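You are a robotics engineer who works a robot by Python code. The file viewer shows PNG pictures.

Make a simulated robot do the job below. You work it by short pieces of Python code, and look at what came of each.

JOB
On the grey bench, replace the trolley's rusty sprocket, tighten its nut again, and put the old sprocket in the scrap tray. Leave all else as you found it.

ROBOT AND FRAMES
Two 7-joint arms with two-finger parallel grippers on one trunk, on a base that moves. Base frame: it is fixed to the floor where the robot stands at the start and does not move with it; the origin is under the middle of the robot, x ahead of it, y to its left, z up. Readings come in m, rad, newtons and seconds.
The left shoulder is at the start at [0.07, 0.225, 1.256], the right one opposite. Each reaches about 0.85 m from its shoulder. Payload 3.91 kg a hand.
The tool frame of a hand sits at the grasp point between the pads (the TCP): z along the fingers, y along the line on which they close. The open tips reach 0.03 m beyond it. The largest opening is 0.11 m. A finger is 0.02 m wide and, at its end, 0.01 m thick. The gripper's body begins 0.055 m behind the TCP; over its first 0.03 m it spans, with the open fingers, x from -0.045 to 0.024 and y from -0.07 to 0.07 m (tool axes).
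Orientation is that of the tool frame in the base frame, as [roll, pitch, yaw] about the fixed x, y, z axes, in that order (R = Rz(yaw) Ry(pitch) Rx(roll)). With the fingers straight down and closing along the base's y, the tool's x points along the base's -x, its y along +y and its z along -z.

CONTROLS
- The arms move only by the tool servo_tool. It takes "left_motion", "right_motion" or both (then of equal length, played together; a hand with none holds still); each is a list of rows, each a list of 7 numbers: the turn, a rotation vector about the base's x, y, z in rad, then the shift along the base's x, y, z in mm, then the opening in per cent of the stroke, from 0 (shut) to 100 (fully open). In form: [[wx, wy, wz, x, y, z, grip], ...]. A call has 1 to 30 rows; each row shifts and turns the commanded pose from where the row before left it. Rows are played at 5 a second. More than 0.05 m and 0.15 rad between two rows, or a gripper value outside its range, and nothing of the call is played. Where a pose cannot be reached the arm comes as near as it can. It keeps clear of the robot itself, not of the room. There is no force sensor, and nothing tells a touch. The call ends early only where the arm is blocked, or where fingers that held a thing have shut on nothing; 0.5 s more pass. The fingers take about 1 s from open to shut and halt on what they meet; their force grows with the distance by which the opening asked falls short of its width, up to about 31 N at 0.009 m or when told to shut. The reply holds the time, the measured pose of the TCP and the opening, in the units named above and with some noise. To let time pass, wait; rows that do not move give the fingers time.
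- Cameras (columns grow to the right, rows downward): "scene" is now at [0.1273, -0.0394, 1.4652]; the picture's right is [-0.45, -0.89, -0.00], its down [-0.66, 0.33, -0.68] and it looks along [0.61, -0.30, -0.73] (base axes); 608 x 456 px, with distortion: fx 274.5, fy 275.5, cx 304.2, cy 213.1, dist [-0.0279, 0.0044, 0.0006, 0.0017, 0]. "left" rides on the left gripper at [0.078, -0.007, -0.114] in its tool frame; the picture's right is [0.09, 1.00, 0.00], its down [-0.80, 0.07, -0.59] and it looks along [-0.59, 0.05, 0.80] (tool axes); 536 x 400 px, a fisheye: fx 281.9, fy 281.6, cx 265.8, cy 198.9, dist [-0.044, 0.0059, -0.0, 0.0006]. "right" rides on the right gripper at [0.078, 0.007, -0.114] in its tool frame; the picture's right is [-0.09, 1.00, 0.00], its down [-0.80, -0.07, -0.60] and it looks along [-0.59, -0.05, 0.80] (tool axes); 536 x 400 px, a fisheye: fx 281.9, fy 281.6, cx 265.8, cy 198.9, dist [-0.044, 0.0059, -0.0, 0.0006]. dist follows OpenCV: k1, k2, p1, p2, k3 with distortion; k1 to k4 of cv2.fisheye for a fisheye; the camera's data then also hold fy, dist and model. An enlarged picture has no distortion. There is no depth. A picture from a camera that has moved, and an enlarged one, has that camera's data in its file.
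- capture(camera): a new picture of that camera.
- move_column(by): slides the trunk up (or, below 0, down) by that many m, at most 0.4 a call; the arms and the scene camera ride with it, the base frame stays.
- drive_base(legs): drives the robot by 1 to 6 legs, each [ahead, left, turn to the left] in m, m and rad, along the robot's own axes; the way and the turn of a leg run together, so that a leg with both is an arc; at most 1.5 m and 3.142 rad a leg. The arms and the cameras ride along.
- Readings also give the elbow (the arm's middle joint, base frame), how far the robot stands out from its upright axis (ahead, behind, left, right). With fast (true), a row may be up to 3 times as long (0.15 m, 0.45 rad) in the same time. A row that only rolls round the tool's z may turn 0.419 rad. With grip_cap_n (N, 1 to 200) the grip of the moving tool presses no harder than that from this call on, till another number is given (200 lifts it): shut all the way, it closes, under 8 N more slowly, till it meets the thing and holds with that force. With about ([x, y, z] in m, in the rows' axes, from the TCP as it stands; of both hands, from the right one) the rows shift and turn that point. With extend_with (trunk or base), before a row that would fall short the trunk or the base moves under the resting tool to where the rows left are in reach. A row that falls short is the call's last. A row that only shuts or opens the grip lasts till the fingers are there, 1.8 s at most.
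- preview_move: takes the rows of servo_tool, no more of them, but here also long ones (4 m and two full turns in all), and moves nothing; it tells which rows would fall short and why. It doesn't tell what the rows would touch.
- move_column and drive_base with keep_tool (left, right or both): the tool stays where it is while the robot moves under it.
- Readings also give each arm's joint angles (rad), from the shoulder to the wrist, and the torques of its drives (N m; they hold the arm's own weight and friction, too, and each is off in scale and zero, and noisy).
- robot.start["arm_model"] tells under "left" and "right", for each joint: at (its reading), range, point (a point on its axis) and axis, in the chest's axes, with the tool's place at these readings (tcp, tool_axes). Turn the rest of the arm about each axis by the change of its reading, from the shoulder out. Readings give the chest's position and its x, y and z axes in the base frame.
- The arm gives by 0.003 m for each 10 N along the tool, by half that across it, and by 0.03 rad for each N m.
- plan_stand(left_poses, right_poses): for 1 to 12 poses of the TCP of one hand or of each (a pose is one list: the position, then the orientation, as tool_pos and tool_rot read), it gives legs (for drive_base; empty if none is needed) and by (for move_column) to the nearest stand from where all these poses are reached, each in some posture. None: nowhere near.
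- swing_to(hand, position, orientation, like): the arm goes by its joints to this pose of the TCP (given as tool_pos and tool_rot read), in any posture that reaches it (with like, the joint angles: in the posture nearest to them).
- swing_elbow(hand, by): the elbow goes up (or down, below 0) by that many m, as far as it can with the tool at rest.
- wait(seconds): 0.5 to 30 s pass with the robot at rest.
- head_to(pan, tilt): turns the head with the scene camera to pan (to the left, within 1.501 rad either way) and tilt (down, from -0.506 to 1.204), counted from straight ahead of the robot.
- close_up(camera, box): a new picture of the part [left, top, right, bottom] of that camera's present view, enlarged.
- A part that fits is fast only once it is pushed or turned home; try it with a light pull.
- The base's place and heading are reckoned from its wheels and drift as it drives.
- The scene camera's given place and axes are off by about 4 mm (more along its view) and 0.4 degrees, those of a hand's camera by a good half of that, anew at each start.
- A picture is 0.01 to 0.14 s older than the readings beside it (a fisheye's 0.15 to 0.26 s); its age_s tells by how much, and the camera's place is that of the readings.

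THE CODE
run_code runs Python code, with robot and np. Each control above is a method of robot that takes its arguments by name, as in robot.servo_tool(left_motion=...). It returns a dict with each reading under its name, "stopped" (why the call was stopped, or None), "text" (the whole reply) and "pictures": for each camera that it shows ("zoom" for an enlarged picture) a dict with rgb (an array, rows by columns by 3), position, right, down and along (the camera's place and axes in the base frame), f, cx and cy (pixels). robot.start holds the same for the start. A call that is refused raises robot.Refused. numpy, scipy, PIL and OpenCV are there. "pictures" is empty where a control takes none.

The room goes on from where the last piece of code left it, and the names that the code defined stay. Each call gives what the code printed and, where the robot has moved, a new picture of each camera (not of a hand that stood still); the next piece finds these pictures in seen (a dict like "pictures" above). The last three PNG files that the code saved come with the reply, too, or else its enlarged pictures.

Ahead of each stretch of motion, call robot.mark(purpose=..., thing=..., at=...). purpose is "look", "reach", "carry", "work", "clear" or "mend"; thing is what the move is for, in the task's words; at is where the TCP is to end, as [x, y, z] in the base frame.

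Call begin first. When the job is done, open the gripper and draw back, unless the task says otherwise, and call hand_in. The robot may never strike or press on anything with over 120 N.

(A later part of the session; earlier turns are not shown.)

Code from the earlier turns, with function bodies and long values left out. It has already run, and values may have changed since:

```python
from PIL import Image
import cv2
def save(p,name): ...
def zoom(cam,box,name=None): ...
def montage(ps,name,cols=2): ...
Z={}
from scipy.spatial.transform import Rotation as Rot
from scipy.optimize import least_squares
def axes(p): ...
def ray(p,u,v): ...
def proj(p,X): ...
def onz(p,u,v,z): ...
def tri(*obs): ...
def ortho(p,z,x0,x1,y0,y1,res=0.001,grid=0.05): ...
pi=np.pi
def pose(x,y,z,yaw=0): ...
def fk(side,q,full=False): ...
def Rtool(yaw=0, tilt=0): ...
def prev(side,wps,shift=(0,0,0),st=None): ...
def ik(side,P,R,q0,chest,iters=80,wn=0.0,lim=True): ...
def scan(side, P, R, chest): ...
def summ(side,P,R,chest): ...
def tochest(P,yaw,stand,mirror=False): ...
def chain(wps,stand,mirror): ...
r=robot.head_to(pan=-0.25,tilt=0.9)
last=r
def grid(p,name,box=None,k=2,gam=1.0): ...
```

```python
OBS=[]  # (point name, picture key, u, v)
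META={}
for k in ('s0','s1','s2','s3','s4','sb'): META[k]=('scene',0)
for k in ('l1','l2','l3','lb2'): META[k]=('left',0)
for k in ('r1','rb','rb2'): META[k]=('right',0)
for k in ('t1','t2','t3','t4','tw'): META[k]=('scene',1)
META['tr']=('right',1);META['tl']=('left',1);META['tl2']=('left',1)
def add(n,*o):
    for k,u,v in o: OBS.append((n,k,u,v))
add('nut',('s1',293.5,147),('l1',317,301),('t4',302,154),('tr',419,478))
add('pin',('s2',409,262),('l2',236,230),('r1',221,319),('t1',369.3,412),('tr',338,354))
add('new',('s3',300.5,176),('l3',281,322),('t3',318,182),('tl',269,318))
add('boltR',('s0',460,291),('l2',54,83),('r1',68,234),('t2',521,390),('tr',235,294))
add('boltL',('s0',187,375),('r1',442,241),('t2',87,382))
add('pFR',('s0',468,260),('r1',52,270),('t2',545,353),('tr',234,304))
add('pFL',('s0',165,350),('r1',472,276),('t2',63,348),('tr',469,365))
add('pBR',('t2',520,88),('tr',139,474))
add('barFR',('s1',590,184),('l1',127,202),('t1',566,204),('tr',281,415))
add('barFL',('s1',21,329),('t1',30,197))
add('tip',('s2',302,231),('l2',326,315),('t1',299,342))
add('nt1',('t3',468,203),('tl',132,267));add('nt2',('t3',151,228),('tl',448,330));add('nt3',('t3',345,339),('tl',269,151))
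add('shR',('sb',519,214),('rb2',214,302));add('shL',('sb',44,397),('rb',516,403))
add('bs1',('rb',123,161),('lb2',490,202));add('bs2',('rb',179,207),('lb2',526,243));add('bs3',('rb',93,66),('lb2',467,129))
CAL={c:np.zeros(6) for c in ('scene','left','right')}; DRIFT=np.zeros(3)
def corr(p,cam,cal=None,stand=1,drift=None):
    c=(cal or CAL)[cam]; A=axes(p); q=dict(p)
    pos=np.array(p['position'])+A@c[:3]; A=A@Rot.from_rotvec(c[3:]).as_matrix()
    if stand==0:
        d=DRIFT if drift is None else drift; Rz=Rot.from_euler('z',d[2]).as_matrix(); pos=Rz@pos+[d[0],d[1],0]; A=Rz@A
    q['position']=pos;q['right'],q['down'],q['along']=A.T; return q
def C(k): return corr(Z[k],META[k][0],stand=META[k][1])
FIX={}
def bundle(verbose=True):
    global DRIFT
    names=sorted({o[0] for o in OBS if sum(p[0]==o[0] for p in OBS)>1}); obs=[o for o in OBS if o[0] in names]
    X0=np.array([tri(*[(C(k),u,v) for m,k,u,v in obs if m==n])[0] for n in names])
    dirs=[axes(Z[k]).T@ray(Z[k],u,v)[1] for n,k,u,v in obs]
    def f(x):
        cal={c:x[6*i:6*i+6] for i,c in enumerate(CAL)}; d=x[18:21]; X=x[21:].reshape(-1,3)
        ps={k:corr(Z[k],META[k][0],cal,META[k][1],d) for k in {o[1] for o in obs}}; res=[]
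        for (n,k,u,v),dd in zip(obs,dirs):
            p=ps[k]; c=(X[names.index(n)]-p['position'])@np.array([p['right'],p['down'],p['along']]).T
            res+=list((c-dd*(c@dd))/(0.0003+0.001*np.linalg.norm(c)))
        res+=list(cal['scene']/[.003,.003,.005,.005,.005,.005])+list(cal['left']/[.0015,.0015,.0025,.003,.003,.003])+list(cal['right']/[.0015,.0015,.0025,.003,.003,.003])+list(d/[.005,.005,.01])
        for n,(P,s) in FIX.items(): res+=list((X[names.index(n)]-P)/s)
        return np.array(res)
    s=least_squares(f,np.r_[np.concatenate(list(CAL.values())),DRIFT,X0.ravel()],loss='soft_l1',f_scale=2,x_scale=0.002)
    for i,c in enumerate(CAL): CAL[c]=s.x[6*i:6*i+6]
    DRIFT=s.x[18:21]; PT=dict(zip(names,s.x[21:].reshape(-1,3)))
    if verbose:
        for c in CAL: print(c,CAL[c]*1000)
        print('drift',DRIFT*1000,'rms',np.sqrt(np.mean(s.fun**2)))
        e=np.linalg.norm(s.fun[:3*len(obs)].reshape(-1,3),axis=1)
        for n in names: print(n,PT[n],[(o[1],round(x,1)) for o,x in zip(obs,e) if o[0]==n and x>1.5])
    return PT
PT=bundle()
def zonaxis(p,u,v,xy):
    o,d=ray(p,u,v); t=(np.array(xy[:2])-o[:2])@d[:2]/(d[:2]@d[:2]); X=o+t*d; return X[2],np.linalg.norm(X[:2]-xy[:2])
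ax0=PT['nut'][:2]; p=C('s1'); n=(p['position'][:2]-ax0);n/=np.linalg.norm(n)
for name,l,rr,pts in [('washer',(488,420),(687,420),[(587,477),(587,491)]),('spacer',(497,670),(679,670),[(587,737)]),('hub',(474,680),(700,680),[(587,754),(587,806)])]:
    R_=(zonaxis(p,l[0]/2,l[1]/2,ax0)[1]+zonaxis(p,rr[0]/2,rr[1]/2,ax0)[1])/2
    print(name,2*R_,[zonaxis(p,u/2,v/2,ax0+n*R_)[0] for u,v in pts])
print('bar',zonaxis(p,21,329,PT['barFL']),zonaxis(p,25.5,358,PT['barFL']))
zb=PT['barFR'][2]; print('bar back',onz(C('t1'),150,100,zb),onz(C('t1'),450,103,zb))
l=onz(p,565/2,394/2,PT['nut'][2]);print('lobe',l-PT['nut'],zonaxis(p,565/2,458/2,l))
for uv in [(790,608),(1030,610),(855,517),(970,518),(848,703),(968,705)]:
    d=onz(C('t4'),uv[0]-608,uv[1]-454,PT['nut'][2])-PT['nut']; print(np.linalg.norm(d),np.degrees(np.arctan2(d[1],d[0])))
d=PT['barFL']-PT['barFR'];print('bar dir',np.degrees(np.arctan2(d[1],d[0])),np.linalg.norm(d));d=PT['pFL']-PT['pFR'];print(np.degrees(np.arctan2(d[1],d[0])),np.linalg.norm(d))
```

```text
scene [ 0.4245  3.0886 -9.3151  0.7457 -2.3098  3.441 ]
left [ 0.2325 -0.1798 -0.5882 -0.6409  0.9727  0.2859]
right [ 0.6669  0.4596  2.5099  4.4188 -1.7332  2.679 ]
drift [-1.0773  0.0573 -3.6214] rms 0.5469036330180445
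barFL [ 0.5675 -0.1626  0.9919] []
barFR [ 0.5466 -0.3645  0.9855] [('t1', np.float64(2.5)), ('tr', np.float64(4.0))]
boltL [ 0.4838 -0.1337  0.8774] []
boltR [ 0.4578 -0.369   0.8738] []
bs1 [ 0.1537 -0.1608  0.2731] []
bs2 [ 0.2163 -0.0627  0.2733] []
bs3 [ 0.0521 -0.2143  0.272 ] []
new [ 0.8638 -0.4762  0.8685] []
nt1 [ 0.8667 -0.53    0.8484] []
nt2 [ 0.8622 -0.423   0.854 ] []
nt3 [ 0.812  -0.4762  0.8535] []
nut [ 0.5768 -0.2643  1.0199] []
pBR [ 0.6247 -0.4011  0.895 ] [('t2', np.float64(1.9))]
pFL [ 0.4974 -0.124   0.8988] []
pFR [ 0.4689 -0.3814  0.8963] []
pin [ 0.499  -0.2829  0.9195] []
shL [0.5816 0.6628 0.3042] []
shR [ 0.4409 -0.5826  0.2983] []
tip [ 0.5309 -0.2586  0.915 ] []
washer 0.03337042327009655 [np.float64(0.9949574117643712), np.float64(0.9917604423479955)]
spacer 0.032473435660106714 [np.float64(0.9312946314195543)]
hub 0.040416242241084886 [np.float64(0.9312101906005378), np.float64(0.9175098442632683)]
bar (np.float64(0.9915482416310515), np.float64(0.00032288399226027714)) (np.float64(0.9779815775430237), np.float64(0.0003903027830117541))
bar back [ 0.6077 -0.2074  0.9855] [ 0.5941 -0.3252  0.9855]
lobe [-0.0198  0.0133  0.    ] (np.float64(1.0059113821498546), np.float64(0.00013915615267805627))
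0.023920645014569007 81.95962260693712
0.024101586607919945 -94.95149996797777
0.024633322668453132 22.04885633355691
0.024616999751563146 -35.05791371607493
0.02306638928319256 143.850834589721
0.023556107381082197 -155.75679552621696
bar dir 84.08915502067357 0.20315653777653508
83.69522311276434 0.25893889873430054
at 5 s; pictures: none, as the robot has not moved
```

```python
OBS[:]=[o for o in OBS if not(o[0]=='barFR' and o[1]=='tr') and o[0] not in('shL',)]
PT=bundle()
CMD={}
def yawof(rot): 
    return ((Rot.from_euler('xyz',rot)*Rtool(0).inv()).as_euler('zyx')[0])
def sync(side,r,yaw_near=None):
    y=yawof(r[side+'_tool_rot']); yn=CMD[side]['yaw'] if yaw_near is None else yaw_near
    y+=2*pi*round((yn-y)/(2*pi))
    g=CMD[side]['g'] if side in CMD else 100
    CMD[side]=dict(p=np.array(r[side+'_tool_pos']),R=Rot.from_euler('xyz',r[side+'_tool_rot']),yaw=y,g=g)
sync('left',last,0);sync('right',last,0)
def G(mm): return float(np.clip(mm/1.1,0,100))
def plan(side,wps,v=0.045,w=0.14,blend=0.04,n=None,ease=True):
    """wps: (pos|None, yaw|None, grip%|None[, speed per row]) ; returns list of states"""
    c=CMD[side]; K=[np.r_[c['p'],c['yaw'],c['g']]]; T=[0.]
    for wp in wps:
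        k=K[-1].copy()
        if wp[0] is not None: k[:3]=wp[0]
        if wp[1] is not None: k[3]=wp[1]
        if wp[2] is not None: k[4]=wp[2]
        vv=wp[3] if len(wp)>3 else v
        T.append(T[-1]+max(np.linalg.norm(k[:3]-K[-1][:3])/vv,abs(k[3]-K[-1][3])/w,abs(k[4]-K[-1][4])/25,0.3)); K.append(k)
    K=np.array(K);T=np.array(T); win=1.5 if ease else 0.01
    N=n or int(np.ceil(T[-1]+win-1e-6)); sc=(T[-1]+win)/N
    out=[]
    for i in range(1,N+1):
        ts=i*sc-np.linspace(0,win,31); out.append(np.array([np.interp(ts,T,K[:,j]).mean() for j in range(5)]))
    out[-1]=K[-1]; return out
def torows(side,S):
    c=CMD[side];P,R=c['p'],c['R'];rows=[]
    for s in S:
        r=Rtool(s[3]); rows.append([float(x) for x in np.r_[(r*R.inv()).as_rotvec(),(s[:3]-P)*1000,np.clip(s[4],0,100)]]);P,R=s[:3],r
    return rows
def report(r,sides):
    for s in sides:
        c=CMD[s]; print(s,'cmd',c['p'],'yaw %.3f'%c['yaw'],'err mm',np.round((np.array(r[s+'_tool_pos'])-c['p'])*1000,1),'rot',np.round((Rot.from_euler('xyz',r[s+'_tool_rot'])*c['R'].inv()).as_rotvec(),3),'w',r[s+'_gripper_width'],'\n   q',r[s+'_joint angles'],'tq',r[s+'_joint torques'])
    print('   t',r['time_s'],'stopped',r['stopped'],'chest',r['chest position'])
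def play(preview=False,quiet=False,kw={},**S):
    global last
    N=max(len(s) for s in S.values()); S={k:list(s)+[s[-1]]*(N-len(s)) for k,s in S.items()}
    for a in range(0,N,30):
        rows={k+'_motion':torows(k,s[a:a+30]) for k,s in S.items()}
        if preview: print(N,robot.preview_move(**rows)['text']); return
        r=robot.servo_tool(**rows,**kw); last=r
        for k,s in S.items():
            e=s[a:a+30][-1]; CMD[k]=dict(p=e[:3].copy(),R=Rtool(e[3]),yaw=e[3],g=e[4])
        if r['stopped']: print('STOPPED',r['text']); report(r,S); raise RuntimeError('stopped')
    if not quiet: report(r,S)
    return r
robot.mark(purpose='clear',thing="trolley's nut",at=[.58,-.01,1.15])
r=play(left=plan('left',[([.58,-.01,1.15],-0.1,None)])); print(r['text']); print(r['pictures'].keys())
ax0=PT['nut'][:2]
p,y=tochest([*ax0,1.09],0.414,(0.1845,-0.2537,0.148,0.05))
Q=scan('right',p,Rtool(y),np.array([.006,-.003,1.2556])); print(Q)
```

```text
scene [-0.4405  2.5492 -7.8837  1.1957 -1.2288 -0.5493]
left [ 0.1595 -0.0121 -0.844  -1.9055  0.291  -0.7962]
right [ 0.2899  0.2973  2.6662  2.4061 -2.0129  3.2835]
drift [-0.6877 -0.7617 -2.8218] rms 0.3799723982248837
barFL [ 0.5681 -0.1631  0.9923] []
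barFR [ 0.5468 -0.3621  0.99  ] []
boltL [ 0.4846 -0.1349  0.8779] []
boltR [ 0.459  -0.3699  0.8745] []
bs1 [ 0.1564 -0.1625  0.2755] []
bs2 [ 0.2187 -0.0646  0.2756] []
bs3 [ 0.0553 -0.216   0.2747] []
new [ 0.8638 -0.4754  0.8708] []
nt1 [ 0.8662 -0.5288  0.8518] []
nt2 [ 0.862  -0.4226  0.8565] []
nt3 [ 0.8119 -0.4756  0.8562] []
nut [ 0.5776 -0.2648  1.0204] []
pBR [ 0.6256 -0.4015  0.8952] [('t2', np.float64(2.6))]
pFL [ 0.4983 -0.1252  0.8992] []
pFR [ 0.4701 -0.3823  0.897 ] []
pin [ 0.5001 -0.2838  0.9199] []
shR [ 0.4412 -0.5816  0.3082] []
tip [ 0.532  -0.2593  0.9158] []
left cmd [ 0.58 -0.01  1.15] yaw -0.100 err mm [-1.8  1.6  1.6] rot [-0.004  0.    -0.001] w 0.1102 
   q [2.389, 0.723, -2.178, 2.061, -1.272, 0.506, 2.557] tq [11.29, -2.59, 8.28, -4.41, -0.08, 0.21, 0.06]
   t 7.9 stopped None chest [0.1895, -0.2516, 1.3049]
time_s: 7.9
left_tool_pos: [0.5782, -0.0084, 1.1516]
left_tool_rot: [-3.138, 0.0, 3.041]
left_gripper_width: 0.1102
left_joint angles: [2.389, 0.723, -2.178, 2.061, -1.272, 0.506, 2.557]
left_joint torques: [11.29, -2.59, 8.28, -4.41, -0.08, 0.21, 0.06]
left_elbow: [0.3639, 0.1888, 1.4696]
right_tool_pos: [0.6058, -0.6018, 1.1042]
right_tool_rot: [3.138, -0.002, -2.991]
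right_gripper_width: 0.1099
right_joint angles: [-0.009, 1.885, 0.038, 2.087, -1.435, 0.288, 2.114]
right_joint torques: [7.57, 11.02, 8.01, -1.97, 0.02, 0.06, -0.12]
right_elbow: [0.35, -0.7387, 1.3997]
left joints allow a turn about the tool's z of: [5.585, -0.349]
trunk travel left (down, up): [-0.801, 0.139]
robot x, y, heading: [0.1844, -0.2536, 0.148]
stands out: [0.472, 0.265, 0.486, 0.588]
chest position: [0.1895, -0.2516, 1.3049]
chest axes: [[0.9889, 0.1485, -0.0032], [-0.1485, 0.9889, 0.0009], [0.0033, -0.0004, 1.0]]
head pan, tilt: [-0.248, 0.901]
dict_keys([])
[[ 2.5647  0.1272 -2.4738  2.1387 -0.5069  0.5282 -3.1416]
 [ 2.6275  0.0501 -2.5455  2.1435 -0.3719  0.5483 -3.0916]
 [ 1.9233  0.4898 -1.7831  2.0491 -1.387   0.2565  2.8584]
 [ 2.1133  0.4411 -1.9845  2.0755 -1.1864  0.3471  2.9084]
 [ 2.2481  0.3819 -2.1276  2.0951 -1.0227  0.4074  2.9584]
 [ 2.3485  0.32   -2.2359  2.1121 -0.881   0.4477  3.0084]
 [ 2.4452  0.2478 -2.3399  2.123  -0.7315  0.4879  3.0584]
 [ 2.5245  0.1742 -2.4267  2.1317 -0.5913  0.5181  3.1084]]
at 8 s; pictures: scene, left
```

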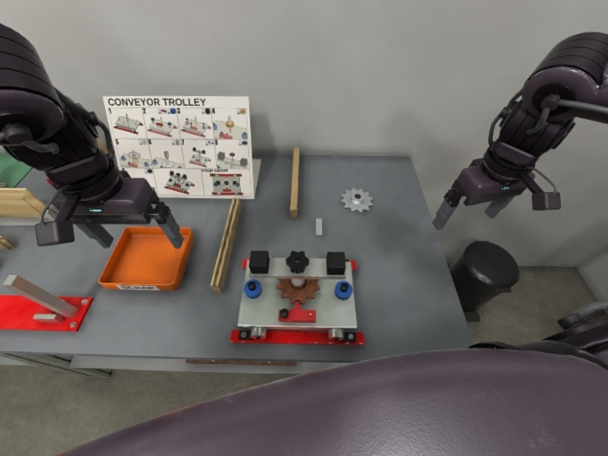

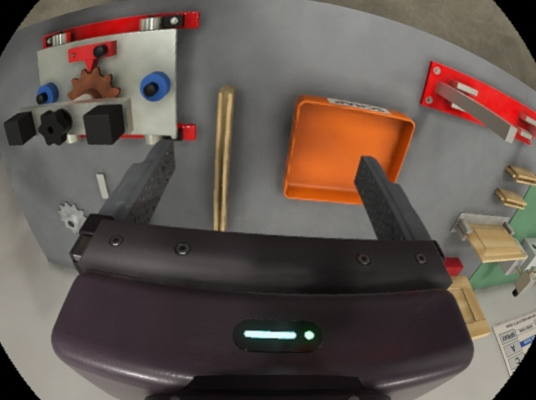

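```python
montage([zoom('scene',b) for b in ([200,100,260,145],[205,135,260,177],[112,135,185,175])],'a.png')
q0=np.array(last['right_joint angles']);
def chestT(r): return np.array(r['chest position']),np.array(r['chest axes']).T
cp,cA=chestT(last)
q1=np.array([2.2,0.43,-2.02,2.08,-1.16,0.43,2.92])
for s in np.linspace(0,1,11):
    P,T,pts,_=fk('right',q0+(q1-q0)*s,True); print(cp+cA@P,(cA@T)[:,2],cp+cA@pts[3])
```

```text
[ 0.6003 -0.5994  1.106 ] [ 0.0001  0.0009 -1.    ] [ 0.35   -0.7402  1.399 ]
[ 0.5996 -0.5723  1.0874] [ 0.0131  0.1777 -0.984 ] [ 0.3404 -0.7531  1.356 ]
[ 0.6046 -0.5251  1.0747] [ 0.0118  0.3436 -0.9391] [ 0.3486 -0.7558  1.3133]
[ 0.6102 -0.4646  1.0725] [-0.0155  0.4779 -0.8783] [ 0.3729 -0.7485  1.2784]
[ 0.6106 -0.3989  1.0806] [-0.0703  0.5642 -0.8226] [ 0.4092 -0.7321  1.2571]
[ 0.6025 -0.3364  1.0943] [-0.1413  0.5929 -0.7928] [ 0.4514 -0.708   1.2535]
[ 0.5864 -0.2848  1.1071] [-0.2066  0.5614 -0.8014] [ 0.4926 -0.678   1.269 ]
[ 0.5678 -0.2496  1.1133] [-0.2406  0.4739 -0.8471] [ 0.5262 -0.644   1.3022]
[ 0.555  -0.2343  1.1116] [-0.2223  0.3402 -0.9137] [ 0.5462 -0.6077  1.3495]
[ 0.5563 -0.2397  1.1061] [-0.1433  0.173  -0.9745] [ 0.5488 -0.5708  1.4055]
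[ 0.5758 -0.2648  1.1061] [-0.0119 -0.0137 -0.9999] [ 0.5322 -0.5345  1.4636]
at 8 s; pictures: a.png
```

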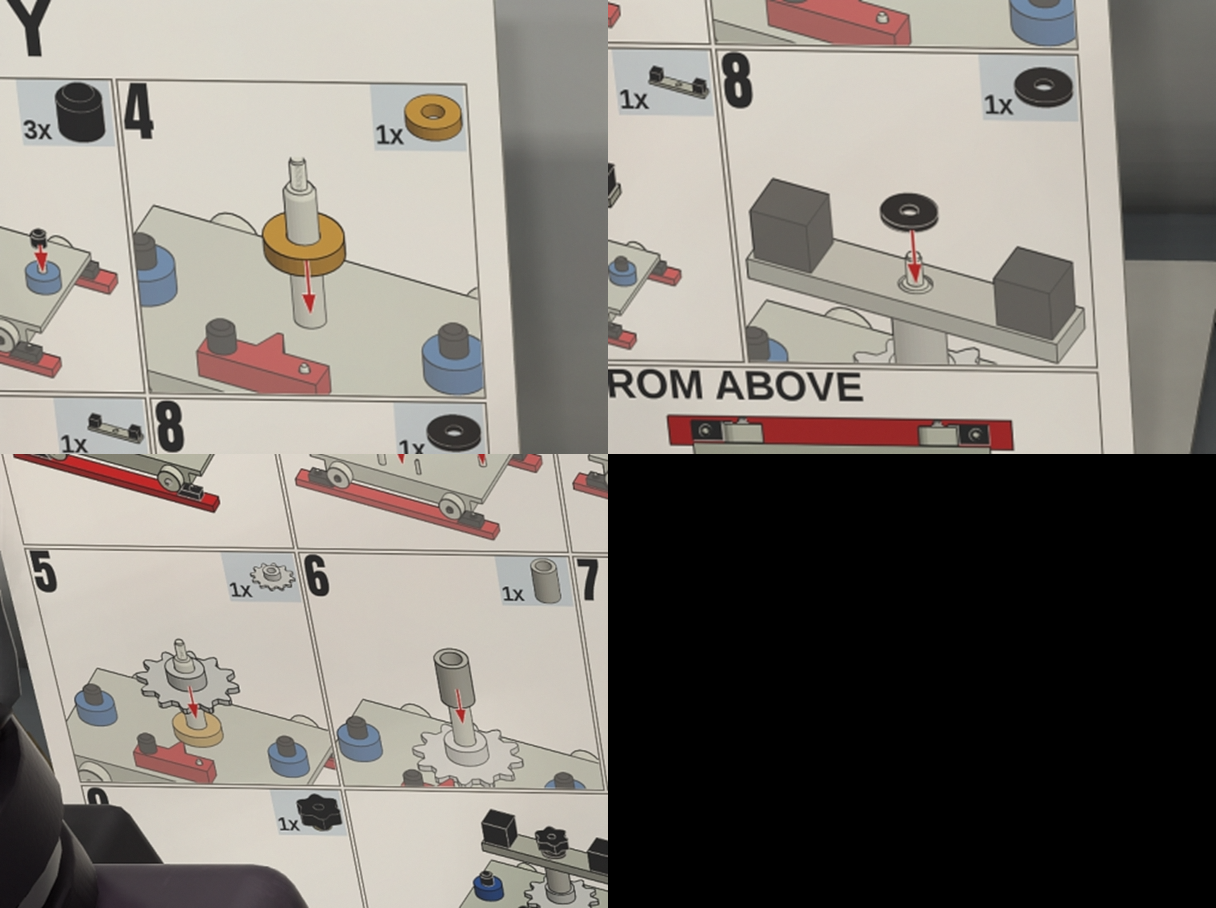

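```python
robot.mark(purpose='reach',thing="trolley's nut",at=[float(ax0[0]),float(ax0[1]),1.03])
r=robot.swing_to(hand='right',position=[float(ax0[0]),float(ax0[1])-0.005,1.14],orientation=[float(x) for x in Rtool(0.414).as_euler('xyz')],like=[2.28,0.44,-2.02,2.07,-1.18,0.5,2.91]); last=r
print(r['text']); sync('right',r,0.4)
```

```text
time_s: 13.6
left_tool_pos: [0.5769, -0.008, 1.1515]
left_tool_rot: [-3.137, 0.002, 3.041]
left_gripper_width: 0.1102
left_joint angles: [2.389, 0.724, -2.176, 2.066, -1.272, 0.506, 2.559]
left_joint torques: [11.79, -2.82, 7.89, -4.84, -0.08, 0.0, 0.0]
left_elbow: [0.3598, 0.191, 1.4736]
right_tool_pos: [0.5773, -0.2698, 1.1404]
right_tool_rot: [3.137, -0.002, -2.729]
right_gripper_width: 0.1099
right_joint angles: [2.257, 0.478, -1.957, 2.105, -1.213, 0.492, 2.904]
right_joint torques: [13.4, 0.14, 7.41, -3.3, -0.02, 0.11, -0.07]
right_elbow: [0.5208, -0.5527, 1.475]
trunk travel left (down, up): [-0.801, 0.139]
robot x, y, heading: [0.1844, -0.2536, 0.148]
stands out: [0.472, 0.265, 0.488, 0.417]
chest position: [0.19, -0.251, 1.3054]
chest axes: [[0.9889, 0.1484, -0.0037], [-0.1484, 0.9889, -0.0004], [0.0036, 0.0009, 1.0]]
head pan, tilt: [-0.248, 0.901]
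at 14 s; pictures: scene, right
```

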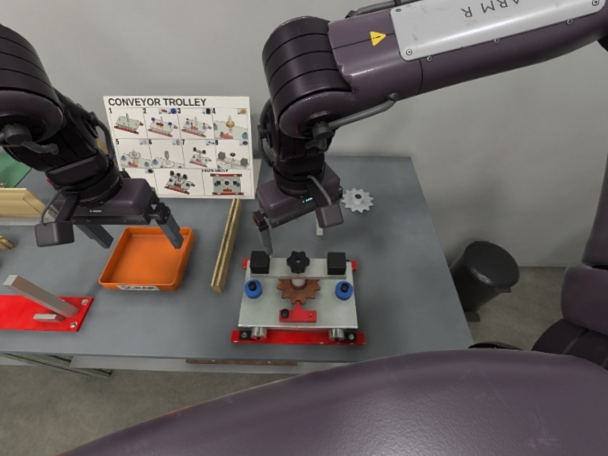

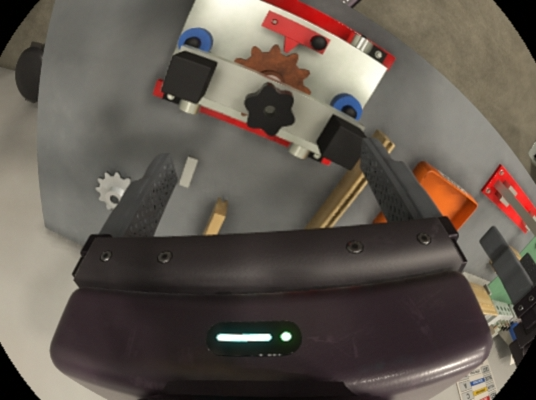

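```python
def shot(key,cam,box,n=3):
    ps=[zoom(cam,box) for _ in range(n)]; p=dict(ps[-1])
    for a in ('position','right','down','along'): p[a]=np.mean([q[a] for q in ps],0)
    p['rgb']=np.mean([q['rgb'] for q in ps],0).round().astype(np.uint8)
    p['sd']=np.std([q['position'] for q in ps],0)
    Z[key]=p;META[key]=(cam,1);return p
def mark_pts(key,pts=None,gam=.65,k=1,curves=()):
    p=C(key); im=grid(p,None,k=k,gam=gam).copy()
    for n,X in (pts or {}).items():
        if (np.array(X)-p['position'])@p['along']<0.01: continue
        u,v=(proj(p,X)[0]+.5)*k-.5
        if 0<u<im.shape[1] and 0<v<im.shape[0]: cv2.drawMarker(im,(int(round(u)),int(round(v))),(0,255,0),0,9,1); print(key,n,np.round(proj(p,X)[0],1))
    for c in curves:
        uv=(proj(p,c)+.5)*k-.5; cv2.polylines(im,[np.round(uv*16).astype(np.int32)],False,(0,255,0),1,cv2.LINE_AA,4)
    return im
shot('r2','right',[225,15,345,140]);shot('r3','right',[140,0,400,180]);shot('l4','left',[20,25,125,150]);shot('r4','right',[85,160,145,220])
print(Z['r2']['sd'])
montage([mark_pts(k,PT) for k in ('r2','r3','l4','r4')],'a.png')
```

```text
[0. 0. 0.]
r2 barFL [532. 483.]
r2 nut [207.8 438.3]
r2 pin [225.4  64.1]
r2 tip [262.1 207.8]
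r3 barFL [416.5 375.7]
r3 barFR [111.8 224.9]
r3 boltL [458.9 233.2]
r3 boltR [166.   52.2]
r3 bs2 [444.6  32.1]
r3 new [  6.9 490.5]
r3 nt2 [ 59.7 493.3]
r3 nt3 [ 12.2 446.7]
r3 nut [265.4 354.9]
r3 pBR [ 83.1 306.8]
r3 pFL [470.5 260.6]
r3 pFR [135.8  58.1]
r3 pin [273.6 180.6]
r3 shR [98.8 68.3]
r3 tip [290.7 247.5]
l4 barFL [518.7 403.6]
l4 barFR [131.  363.7]
l4 boltR [210.3 168.3]
l4 nut [302.  439.7]
l4 pBR [303.2 449.9]
l4 pFR [165.4 189.1]
l4 pin [330.8 250.5]
l4 shR [432.9 200.5]
l4 tip [404.9 312.5]
r4 new [289.2 342.2]
r4 nt1 [118.7 259.8]
r4 nt2 [508.8 353.9]
r4 nt3 [311.1 159.8]
at 14 s; pictures: a.png
```

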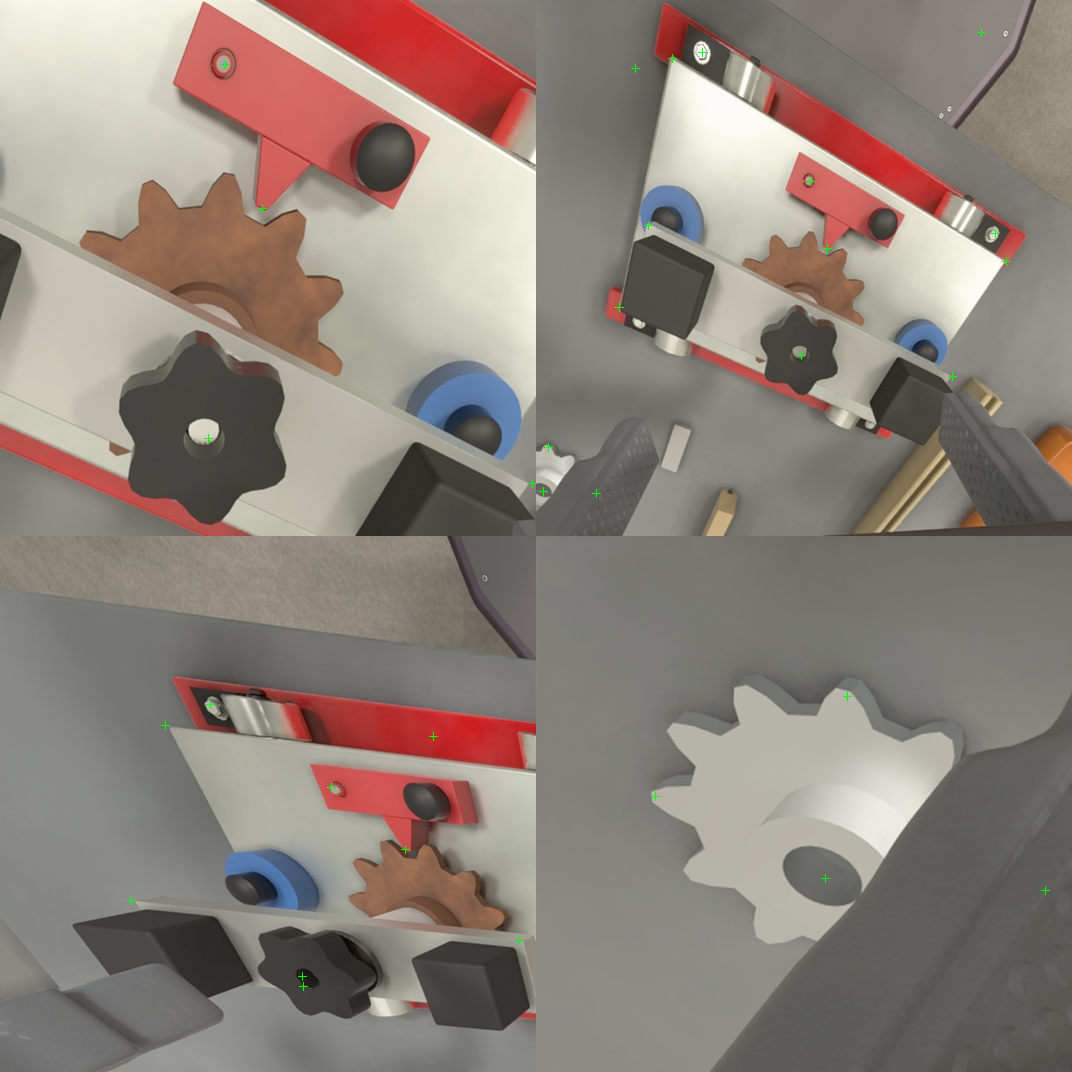

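```python
add('nut',('r2',203.7,438.5),('l4',307,442));add('pin',('r2',223,64),('l4',335,253));add('tip',('r2',260,207),('l4',408,314));add('pFR',('r3',135,59),('l4',169,191));add('pFL',('r3',469,261));add('boltR',('r3',166,52));add('boltL',('r3',456,234));add('barFR',('l4',134,367));add('new',('r4',286,339));add('nt1',('r4',115,260));add('nt3',('r4',307,155))
PT=bundle(); ax0=PT['nut'][:2]
r=play(right=plan('right',[([*ax0,1.08],0.414,G(60)),([*ax0,1.032],None,None,0.02)]))
shot('r5','right',[190,110,350,250],1);shot('t5','scene',[255,225,345,293],1);shot('l5','left',[20,85,100,165],1)
montage([mark_pts(k,{'nut':PT['nut']}) for k in ('r5','t5','l5')],'a.png',3)
```

```text
scene [-0.8078  1.9649 -4.9247  1.1665  0.33    0.3108]
left [-0.7856  0.2075  0.1333 -1.7225 -0.2813 -1.0203]
right [ 0.2394  1.2533  4.4373  3.4736 -3.2687  3.5649]
drift [ 0.3294  0.2329 -3.5661] rms 0.40420725512474
barFL [ 0.5698 -0.164   0.9917] []
barFR [ 0.5485 -0.3626  0.9894] []
boltL [ 0.4871 -0.1359  0.8769] []
boltR [ 0.4606 -0.3701  0.8741] []
bs1 [ 0.1585 -0.1629  0.2767] []
bs2 [ 0.2208 -0.0652  0.2764] []
bs3 [ 0.0576 -0.2162  0.2762] []
new [ 0.8649 -0.4765  0.87  ] []
nt1 [ 0.8666 -0.5293  0.8521] []
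nt2 [ 0.8628 -0.4236  0.8561] []
nt3 [ 0.8133 -0.4772  0.8542] []
nut [ 0.5796 -0.2655  1.0192] []
pBR [ 0.6272 -0.4021  0.8944] [('t2', np.float64(2.5))]
pFL [ 0.5004 -0.1261  0.8985] []
pFR [ 0.4719 -0.3825  0.8963] []
pin [ 0.5019 -0.2842  0.9191] []
shR [ 0.4421 -0.5815  0.3095] []
tip [ 0.5336 -0.2598  0.9147] []
right cmd [ 0.5796 -0.2655  1.032 ] yaw 0.414 err mm [ 0.5  0.1 -1. ] rot [-0.002 -0.002 -0.003] w 0.0604 
   q [2.032, 0.4, -2.094, 2.072, -1.082, 0.211, 2.922] tq [15.01, 1.22, 7.7, -1.46, -0.02, 0.1, -0.08]
   t 15.2 stopped None chest [0.1902, -0.2507, 1.3057]
r5 nut [250.  252.4]
t5 nut [293.  236.1]
l5 nut [271.8 318.1]
at 15 s; pictures: scene, right, a.png
```

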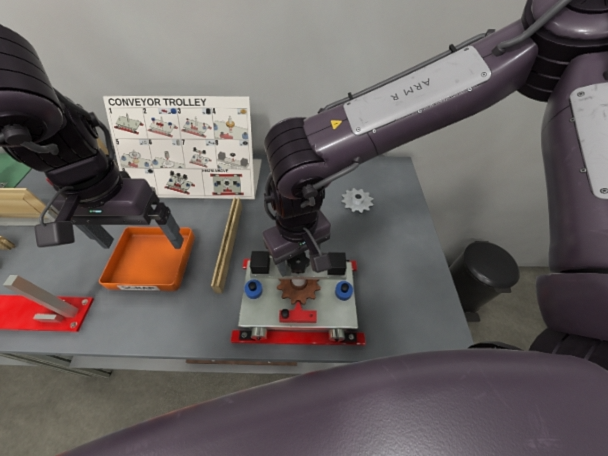

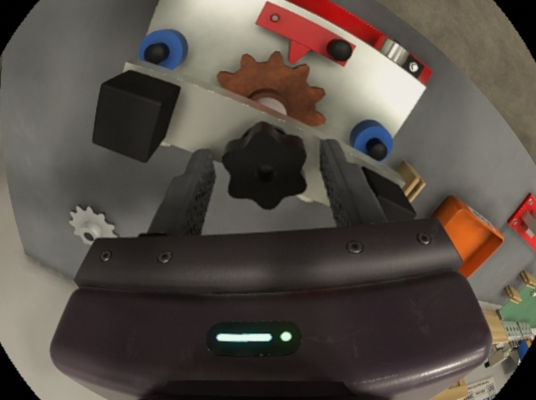

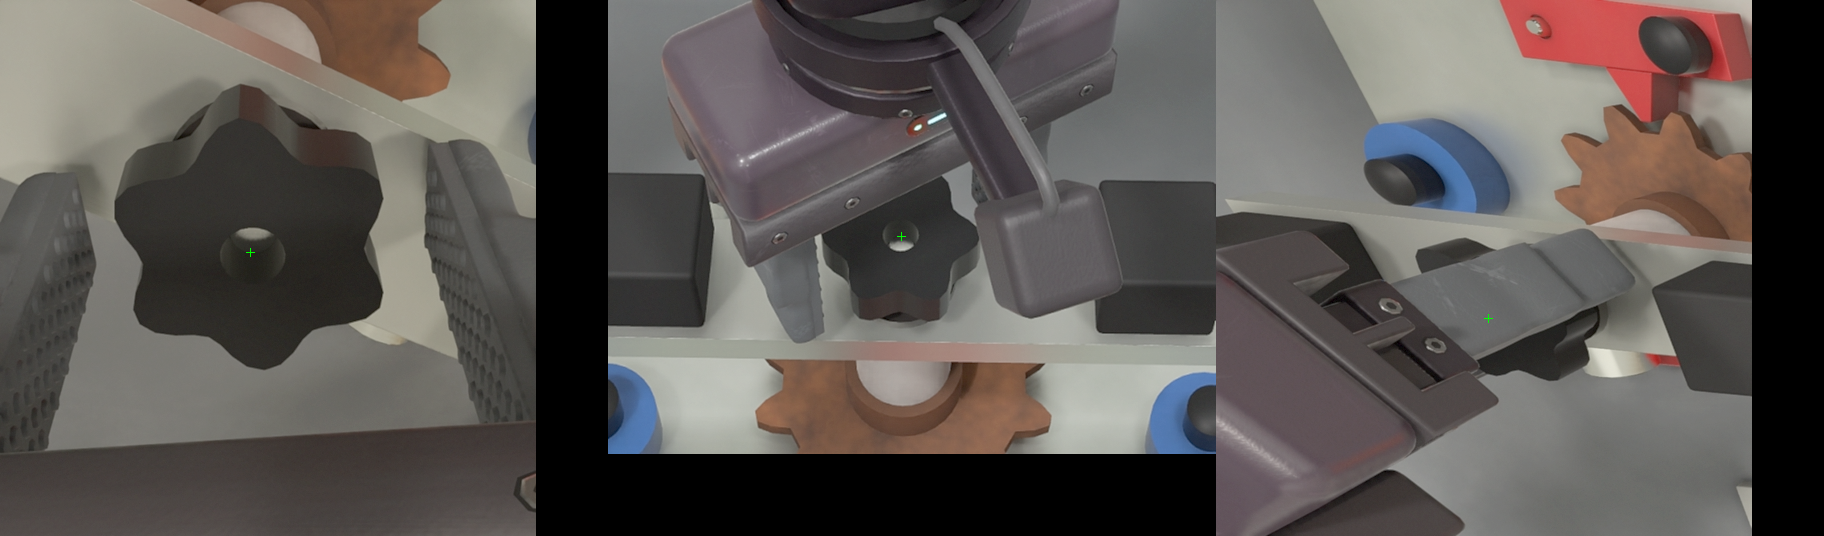

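```python
def toolT(side,r=None):
    r=r or last; return np.array(r[side+'_tool_pos']),Rot.from_euler('xyz',r[side+'_tool_rot'])
def fingers(side,r=None):
    r=r or last; P,R=toolT(side,r); w=r[side+'_gripper_width']/2
    return [P+R.apply([[.01,s*w,-.01],[.01,s*w,.03],[-.01,s*w,.03],[-.01,s*w,-.01]]) for s in (1,-1)]
def circ(c,rad,n=48):
    a=np.linspace(0,2*pi,n+1); return np.array(c)+np.c_[rad*np.cos(a),rad*np.sin(a),0*a]
add('nut',('r5',252.5,256))
shot('r6','right',[250,0,430,100],1)
montage([mark_pts(k,{'nut':PT['nut']},curves=fingers('right')) for k in ('r5','t5','l5')]+[mark_pts('r6',PT)],'a.png',2)
P,R=toolT('right');print(R.inv().apply(Z['r5']['position']-P), R.inv().as_matrix()@axes(Z['r5']))
```

```text
r5 nut [250.  252.4]
t5 nut [293.  236.1]
l5 nut [271.8 318.1]
r6 boltL [408.1 343.7]
r6 bs2 [335.   14.7]
r6 pFL [434.3 395.9]
r6 pin [ 59.5 241.4]
r6 tip [ 93.1 372.9]
[ 0.0788  0.0076 -0.1156] [[-0.0861 -0.8005 -0.5931]
 [ 0.9963 -0.0692 -0.0513]
 [ 0.     -0.5953  0.8035]]
at 15 s; pictures: a.png
```

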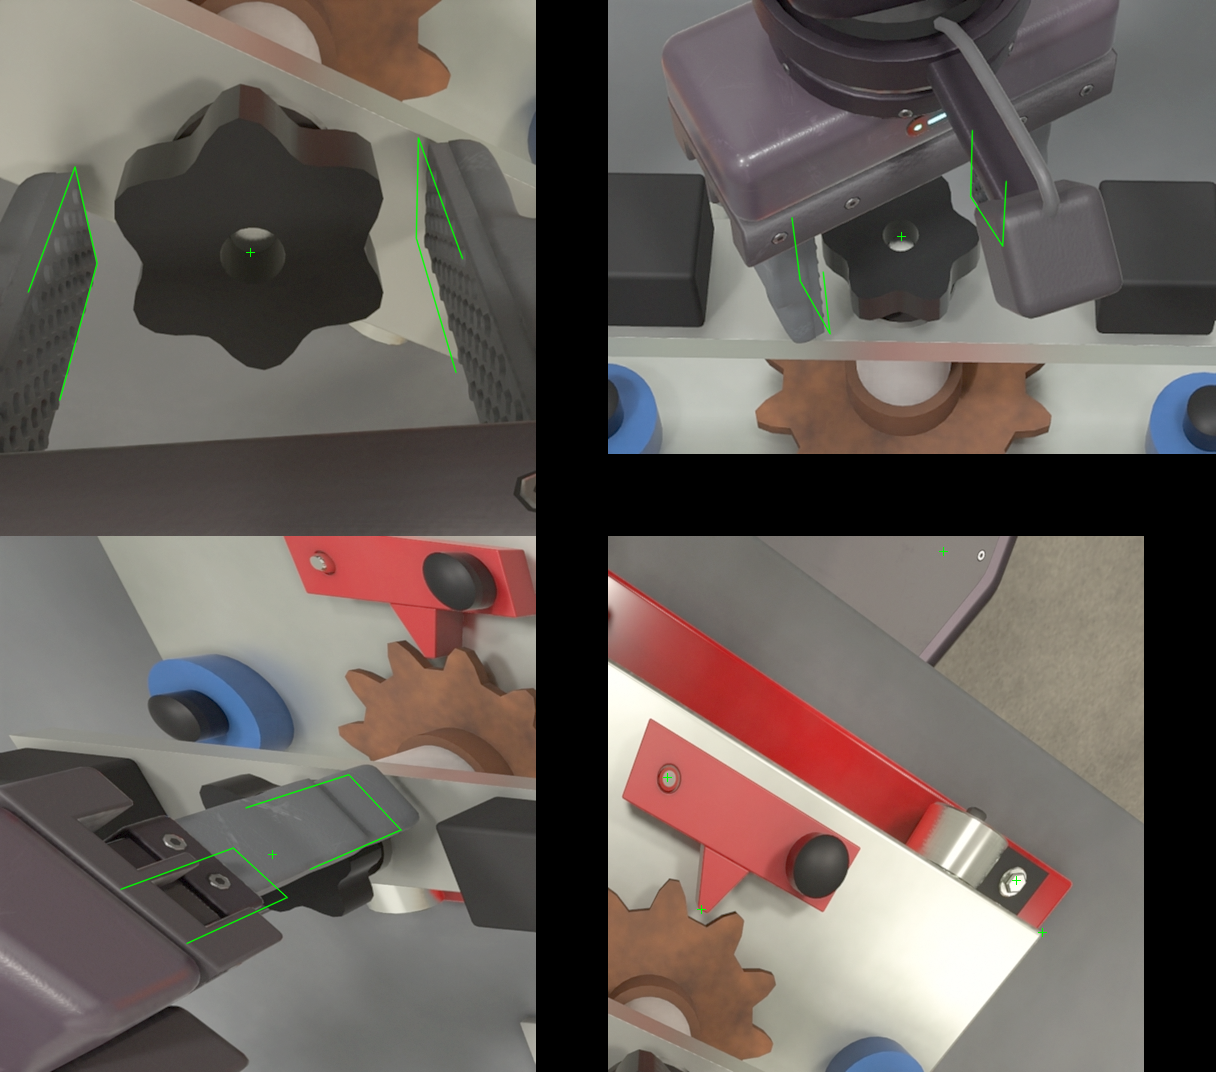

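```python
def cur(side): c=CMD[side]; return np.r_[c['p'],c['yaw'],c['g']]
def grip(side,g,**kw):
    s=cur(side); s[4]=g; return play(**{side:[s]},**kw)
def roll(side,yaw,w=0.4,**kw):
    s=cur(side); n=int(np.ceil(abs(yaw-s[3])/w)); S=[]
    for y in np.linspace(s[3],yaw,n+1)[1:]: t=s.copy();t[3]=y;S.append(t)
    return play(**{side:S},**kw)
RD={}
def hshot(key,side,box=[190,110,350,250]):
    shot(key,side,box,1); RD[key]=last; return Z[key]
RD['r5']=last
robot.mark(purpose='work',thing="trolley's nut",at=[float(ax0[0]),float(ax0[1]),1.032])
r=grip('right',0); hshot('n0','right')
r=roll('right',0.414+2.0,w=0.25); hshot('n1','right'); shot('l6','left',[20,85,100,165],1)
montage([mark_pts(k,{'nut':PT['nut']}) for k in ('n0','n1','l6')],'a.png',3)
```

```text
right cmd [ 0.5796 -0.2655  1.032 ] yaw 0.414 err mm [ 0.7 -0.  -1.3] rot [-0.004 -0.001 -0.003] w 0.0396 
   q [2.03, 0.396, -2.094, 2.068, -1.086, 0.213, 2.92] tq [15.04, 0.22, 8.19, -2.09, 0.21, 0.08, -0.04]
   t 16.3 stopped None chest [0.1902, -0.2512, 1.3057]
right cmd [ 0.5796 -0.2655  1.032 ] yaw 2.414 err mm [-1.8 -0.   0.4] rot [ 0.003 -0.002  0.007] w 0.0396 
   q [2.197, 0.298, -2.274, 2.094, -0.864, 0.288, 0.984] tq [15.13, 1.09, 6.56, -4.01, 0.36, -0.83, -0.2]
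   t 18.4 stopped None chest [0.1895, -0.252, 1.3059]
n0 nut [251.3 255. ]
n1 nut [240.  245.6]
l6 nut [277.2 320.5]
at 18 s; pictures: scene, right, a.png
```

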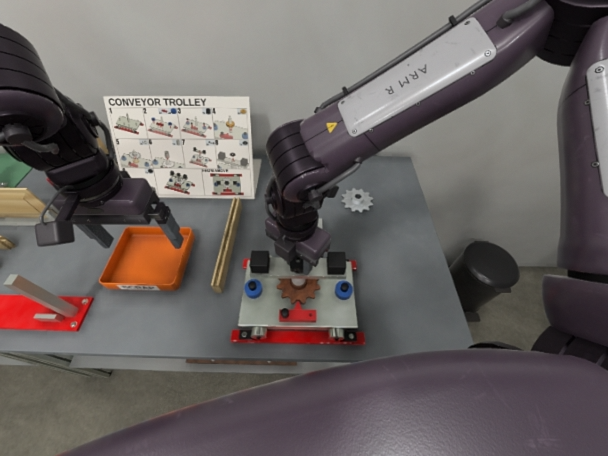

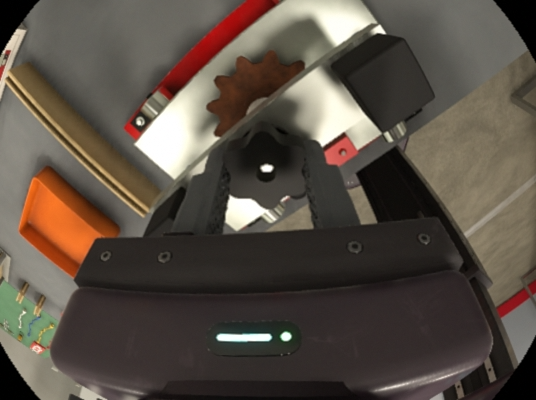

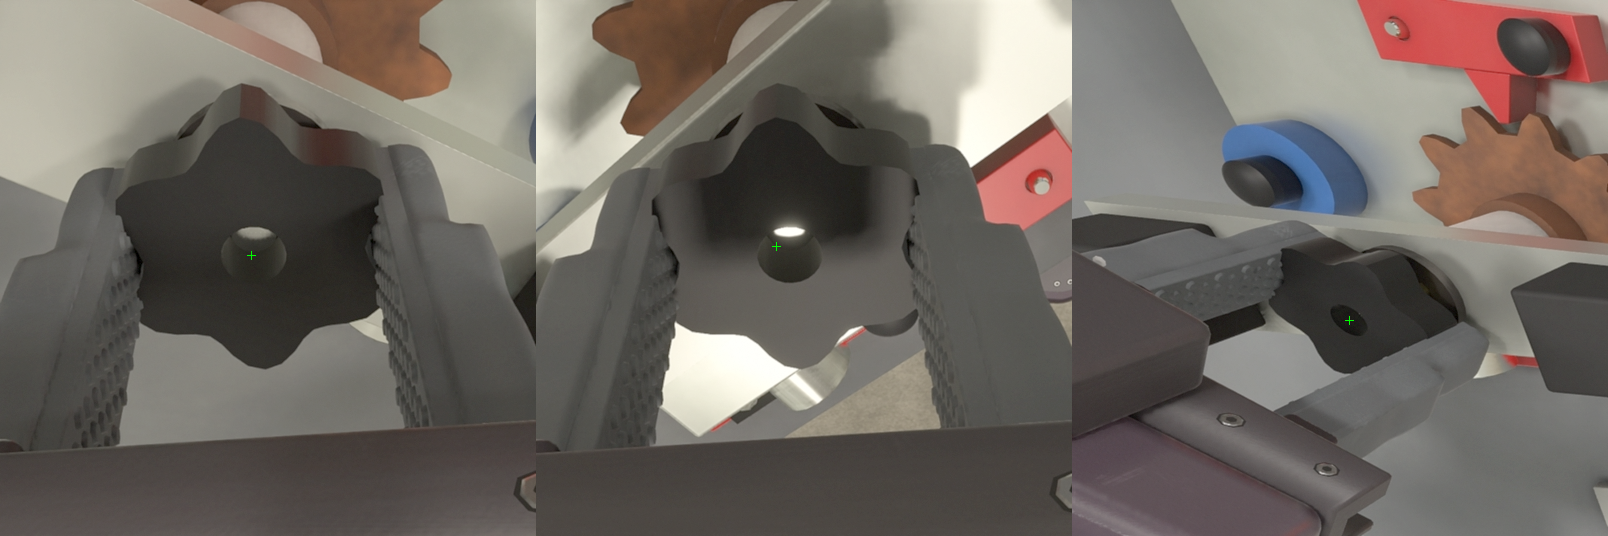

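```python
def screw(side,yaw,p=None,w=0.35,g=None,**kw):
    s=cur(side); e=s.copy(); e[3]=yaw
    if p is not None: e[:3]=p
    n=int(np.ceil(abs(yaw-s[3])/w)); S=[s+(e-s)*i/n for i in range(1,n+1)]
    try: return play(**{side:S},**kw)
    except robot.Refused as ex:
        print('refused:',ex); return play(**{side:S},kw={'fast':True},**kw)
r=screw('right',4.3,[*ax0,1.034]); hshot('n2','right')
r=screw('right',6.2,[*ax0,1.035]); hshot('n3','right'); shot('l7','left',[20,85,100,165],1); print(r['text'])
montage([mark_pts(k,{'nut':PT['nut']}) for k in ('n2','n3','l7')],'a.png',3)
```

```text
right cmd [ 0.5796 -0.2655  1.034 ] yaw 4.300 err mm [-2.  -0.7 -1.2] rot [0.002 0.002 0.005] w 0.0396 
   q [2.208, 0.293, -2.286, 2.096, -0.85, 0.298, -0.897] tq [15.11, 1.21, 7.37, -4.07, 0.7, -0.37, -0.18]
   t 20.1 stopped None chest [0.1898, -0.2522, 1.306]
right cmd [ 0.5796 -0.2655  1.035 ] yaw 6.200 err mm [-0.5 -0.2 -2.2] rot [-0.005 -0.001 -0.   ] w 0.0396 
   q [2.26, 0.246, -2.339, 2.101, -0.777, 0.319, -2.758] tq [15.82, 1.58, 7.53, -3.95, 0.45, -0.12, -0.2]
   t 21.7 stopped None chest [0.1902, -0.2528, 1.3076]
time_s: 21.7
left_tool_pos: [0.5766, -0.0084, 1.1505]
left_tool_rot: [-3.138, 0.0, 3.041]
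left_gripper_width: 0.1102
left_joint angles: [2.389, 0.723, -2.176, 2.065, -1.272, 0.504, 2.559]
left_joint torques: [11.72, -2.45, 7.85, -4.53, -0.2, 0.11, -0.03]
left_elbow: [0.3611, 0.1876, 1.4718]
right_tool_pos: [0.5791, -0.2657, 1.0328]
right_tool_rot: [-3.137, 0.001, 3.058]
right_gripper_width: 0.0396
right_joint angles: [2.26, 0.246, -2.339, 2.101, -0.777, 0.319, -2.758]
right_joint torques: [15.82, 1.58, 7.53, -3.95, 0.45, -0.12, -0.2]
right_elbow: [0.5288, -0.4878, 1.4821]
right joints allow a turn about the tool's z of: [5.934, -0.349]
trunk travel left (down, up): [-0.801, 0.139]
robot x, y, heading: [0.1844, -0.2536, 0.148]
stands out: [0.472, 0.265, 0.488, 0.356]
chest position: [0.1902, -0.2528, 1.3076]
chest axes: [[0.9889, 0.1484, -0.0039], [-0.1484, 0.9889, -0.0003], [0.0039, 0.0009, 1.0]]
head pan, tilt: [-0.248, 0.901]
n2 nut [262.1 238.7]
n3 nut [252.  248.1]
l7 nut [273.5 318.8]
at 22 s; pictures: scene, right, a.png
```

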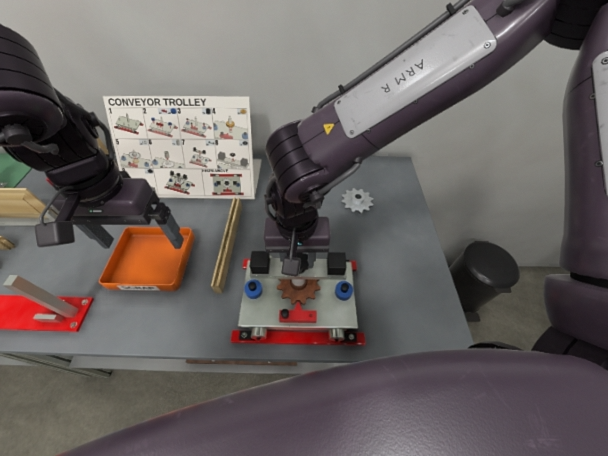

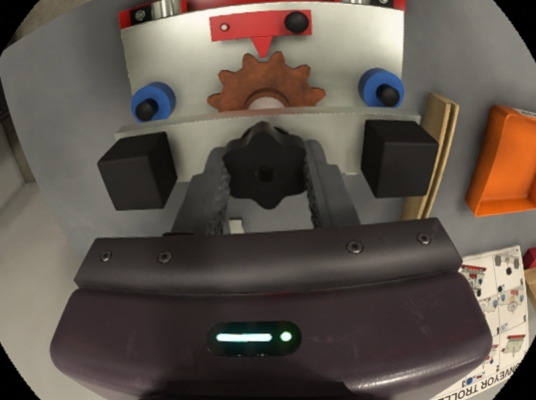

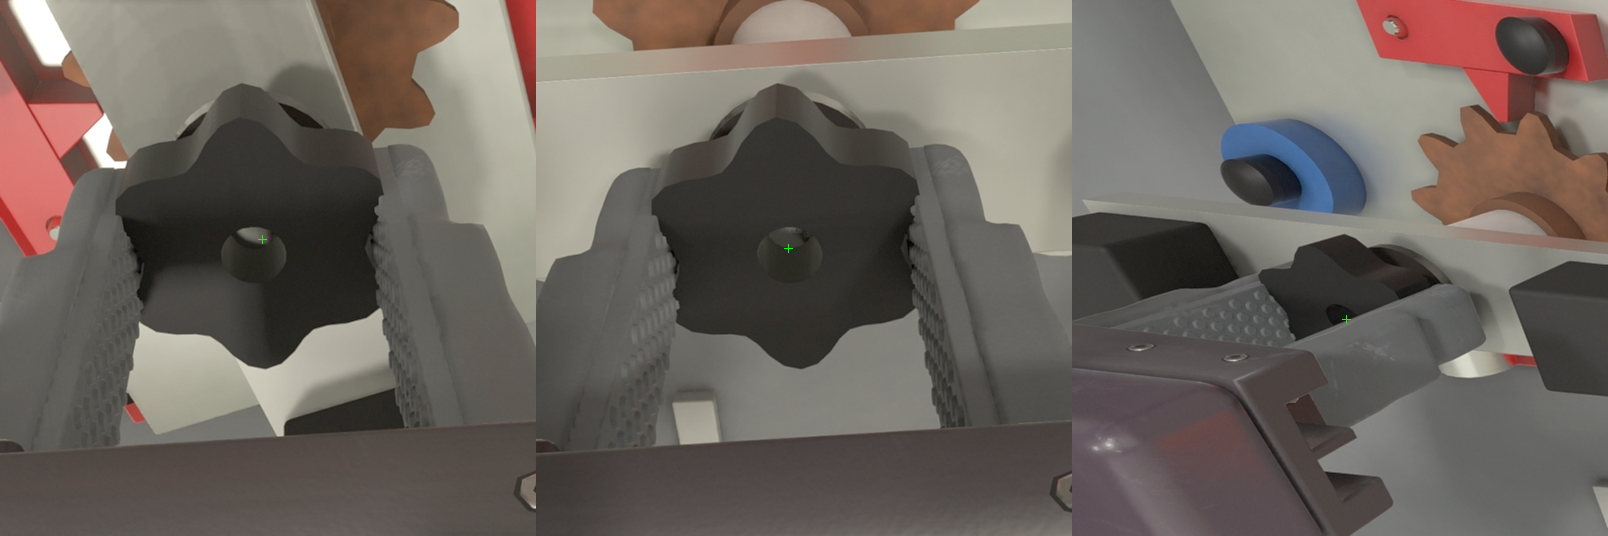

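```python
AX=np.array([0.5783,-0.2658]); turned=6.2-0.414
def stroke_out(z0,z1,key):
    global turned
    grip('right',G(56),quiet=True)
    screw('right',6.2-5*pi/3,[*AX,z0],w=0.4)
    grip('right',0); hshot(key+'a','right')
    screw('right',6.2,[*AX,z1]); hshot(key+'b','right'); turned+=5*pi/3
    shot(key+'l','left',[20,85,100,165],1)
    montage([mark_pts(k,{'nut':PT['nut']}) for k in (key+'a',key+'b',key+'l')],'a.png',3)
stroke_out(1.0335,1.0375,'u2')
```

```text
right cmd [ 0.5783 -0.2658  1.0335] yaw 0.964 err mm [ 0.2 -1.3 -1.2] rot [-0.004 -0.005  0.003] w 0.0556 
   q [1.89, 0.459, -1.939, 2.054, -1.248, 0.143, 2.323] tq [14.94, 0.87, 7.97, -0.86, 0.05, 0.11, -0.16]
   t 26.3 stopped None chest [0.1901, -0.2525, 1.3072]
right cmd [ 0.5783 -0.2658  1.0335] yaw 0.964 err mm [-0.6 -0.7 -1.8] rot [-0.005 -0.001  0.003] w 0.0398 
   q [1.888, 0.459, -1.937, 2.054, -1.248, 0.143, 2.321] tq [16.0, -0.07, 9.83, -1.62, 0.2, 0.0, -0.07]
   t 27.9 stopped None chest [0.1903, -0.2526, 1.3071]
right cmd [ 0.5783 -0.2658  1.0375] yaw 6.200 err mm [-0.3 -1.5 -4.3] rot [-0.004  0.003  0.003] w 0.0398 
   q [2.248, 0.26, -2.323, 2.105, -0.799, 0.314, -2.766] tq [19.09, 2.7, 8.74, -4.35, -0.17, -0.12, -0.09]
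   t 31.3 stopped None chest [0.192, -0.251, 1.3064]
u2a nut [247.8 261.8]
u2b nut [257.8 256.8]
u2l nut [272.4 318.7]
at 31 s; pictures: scene, a.png
```

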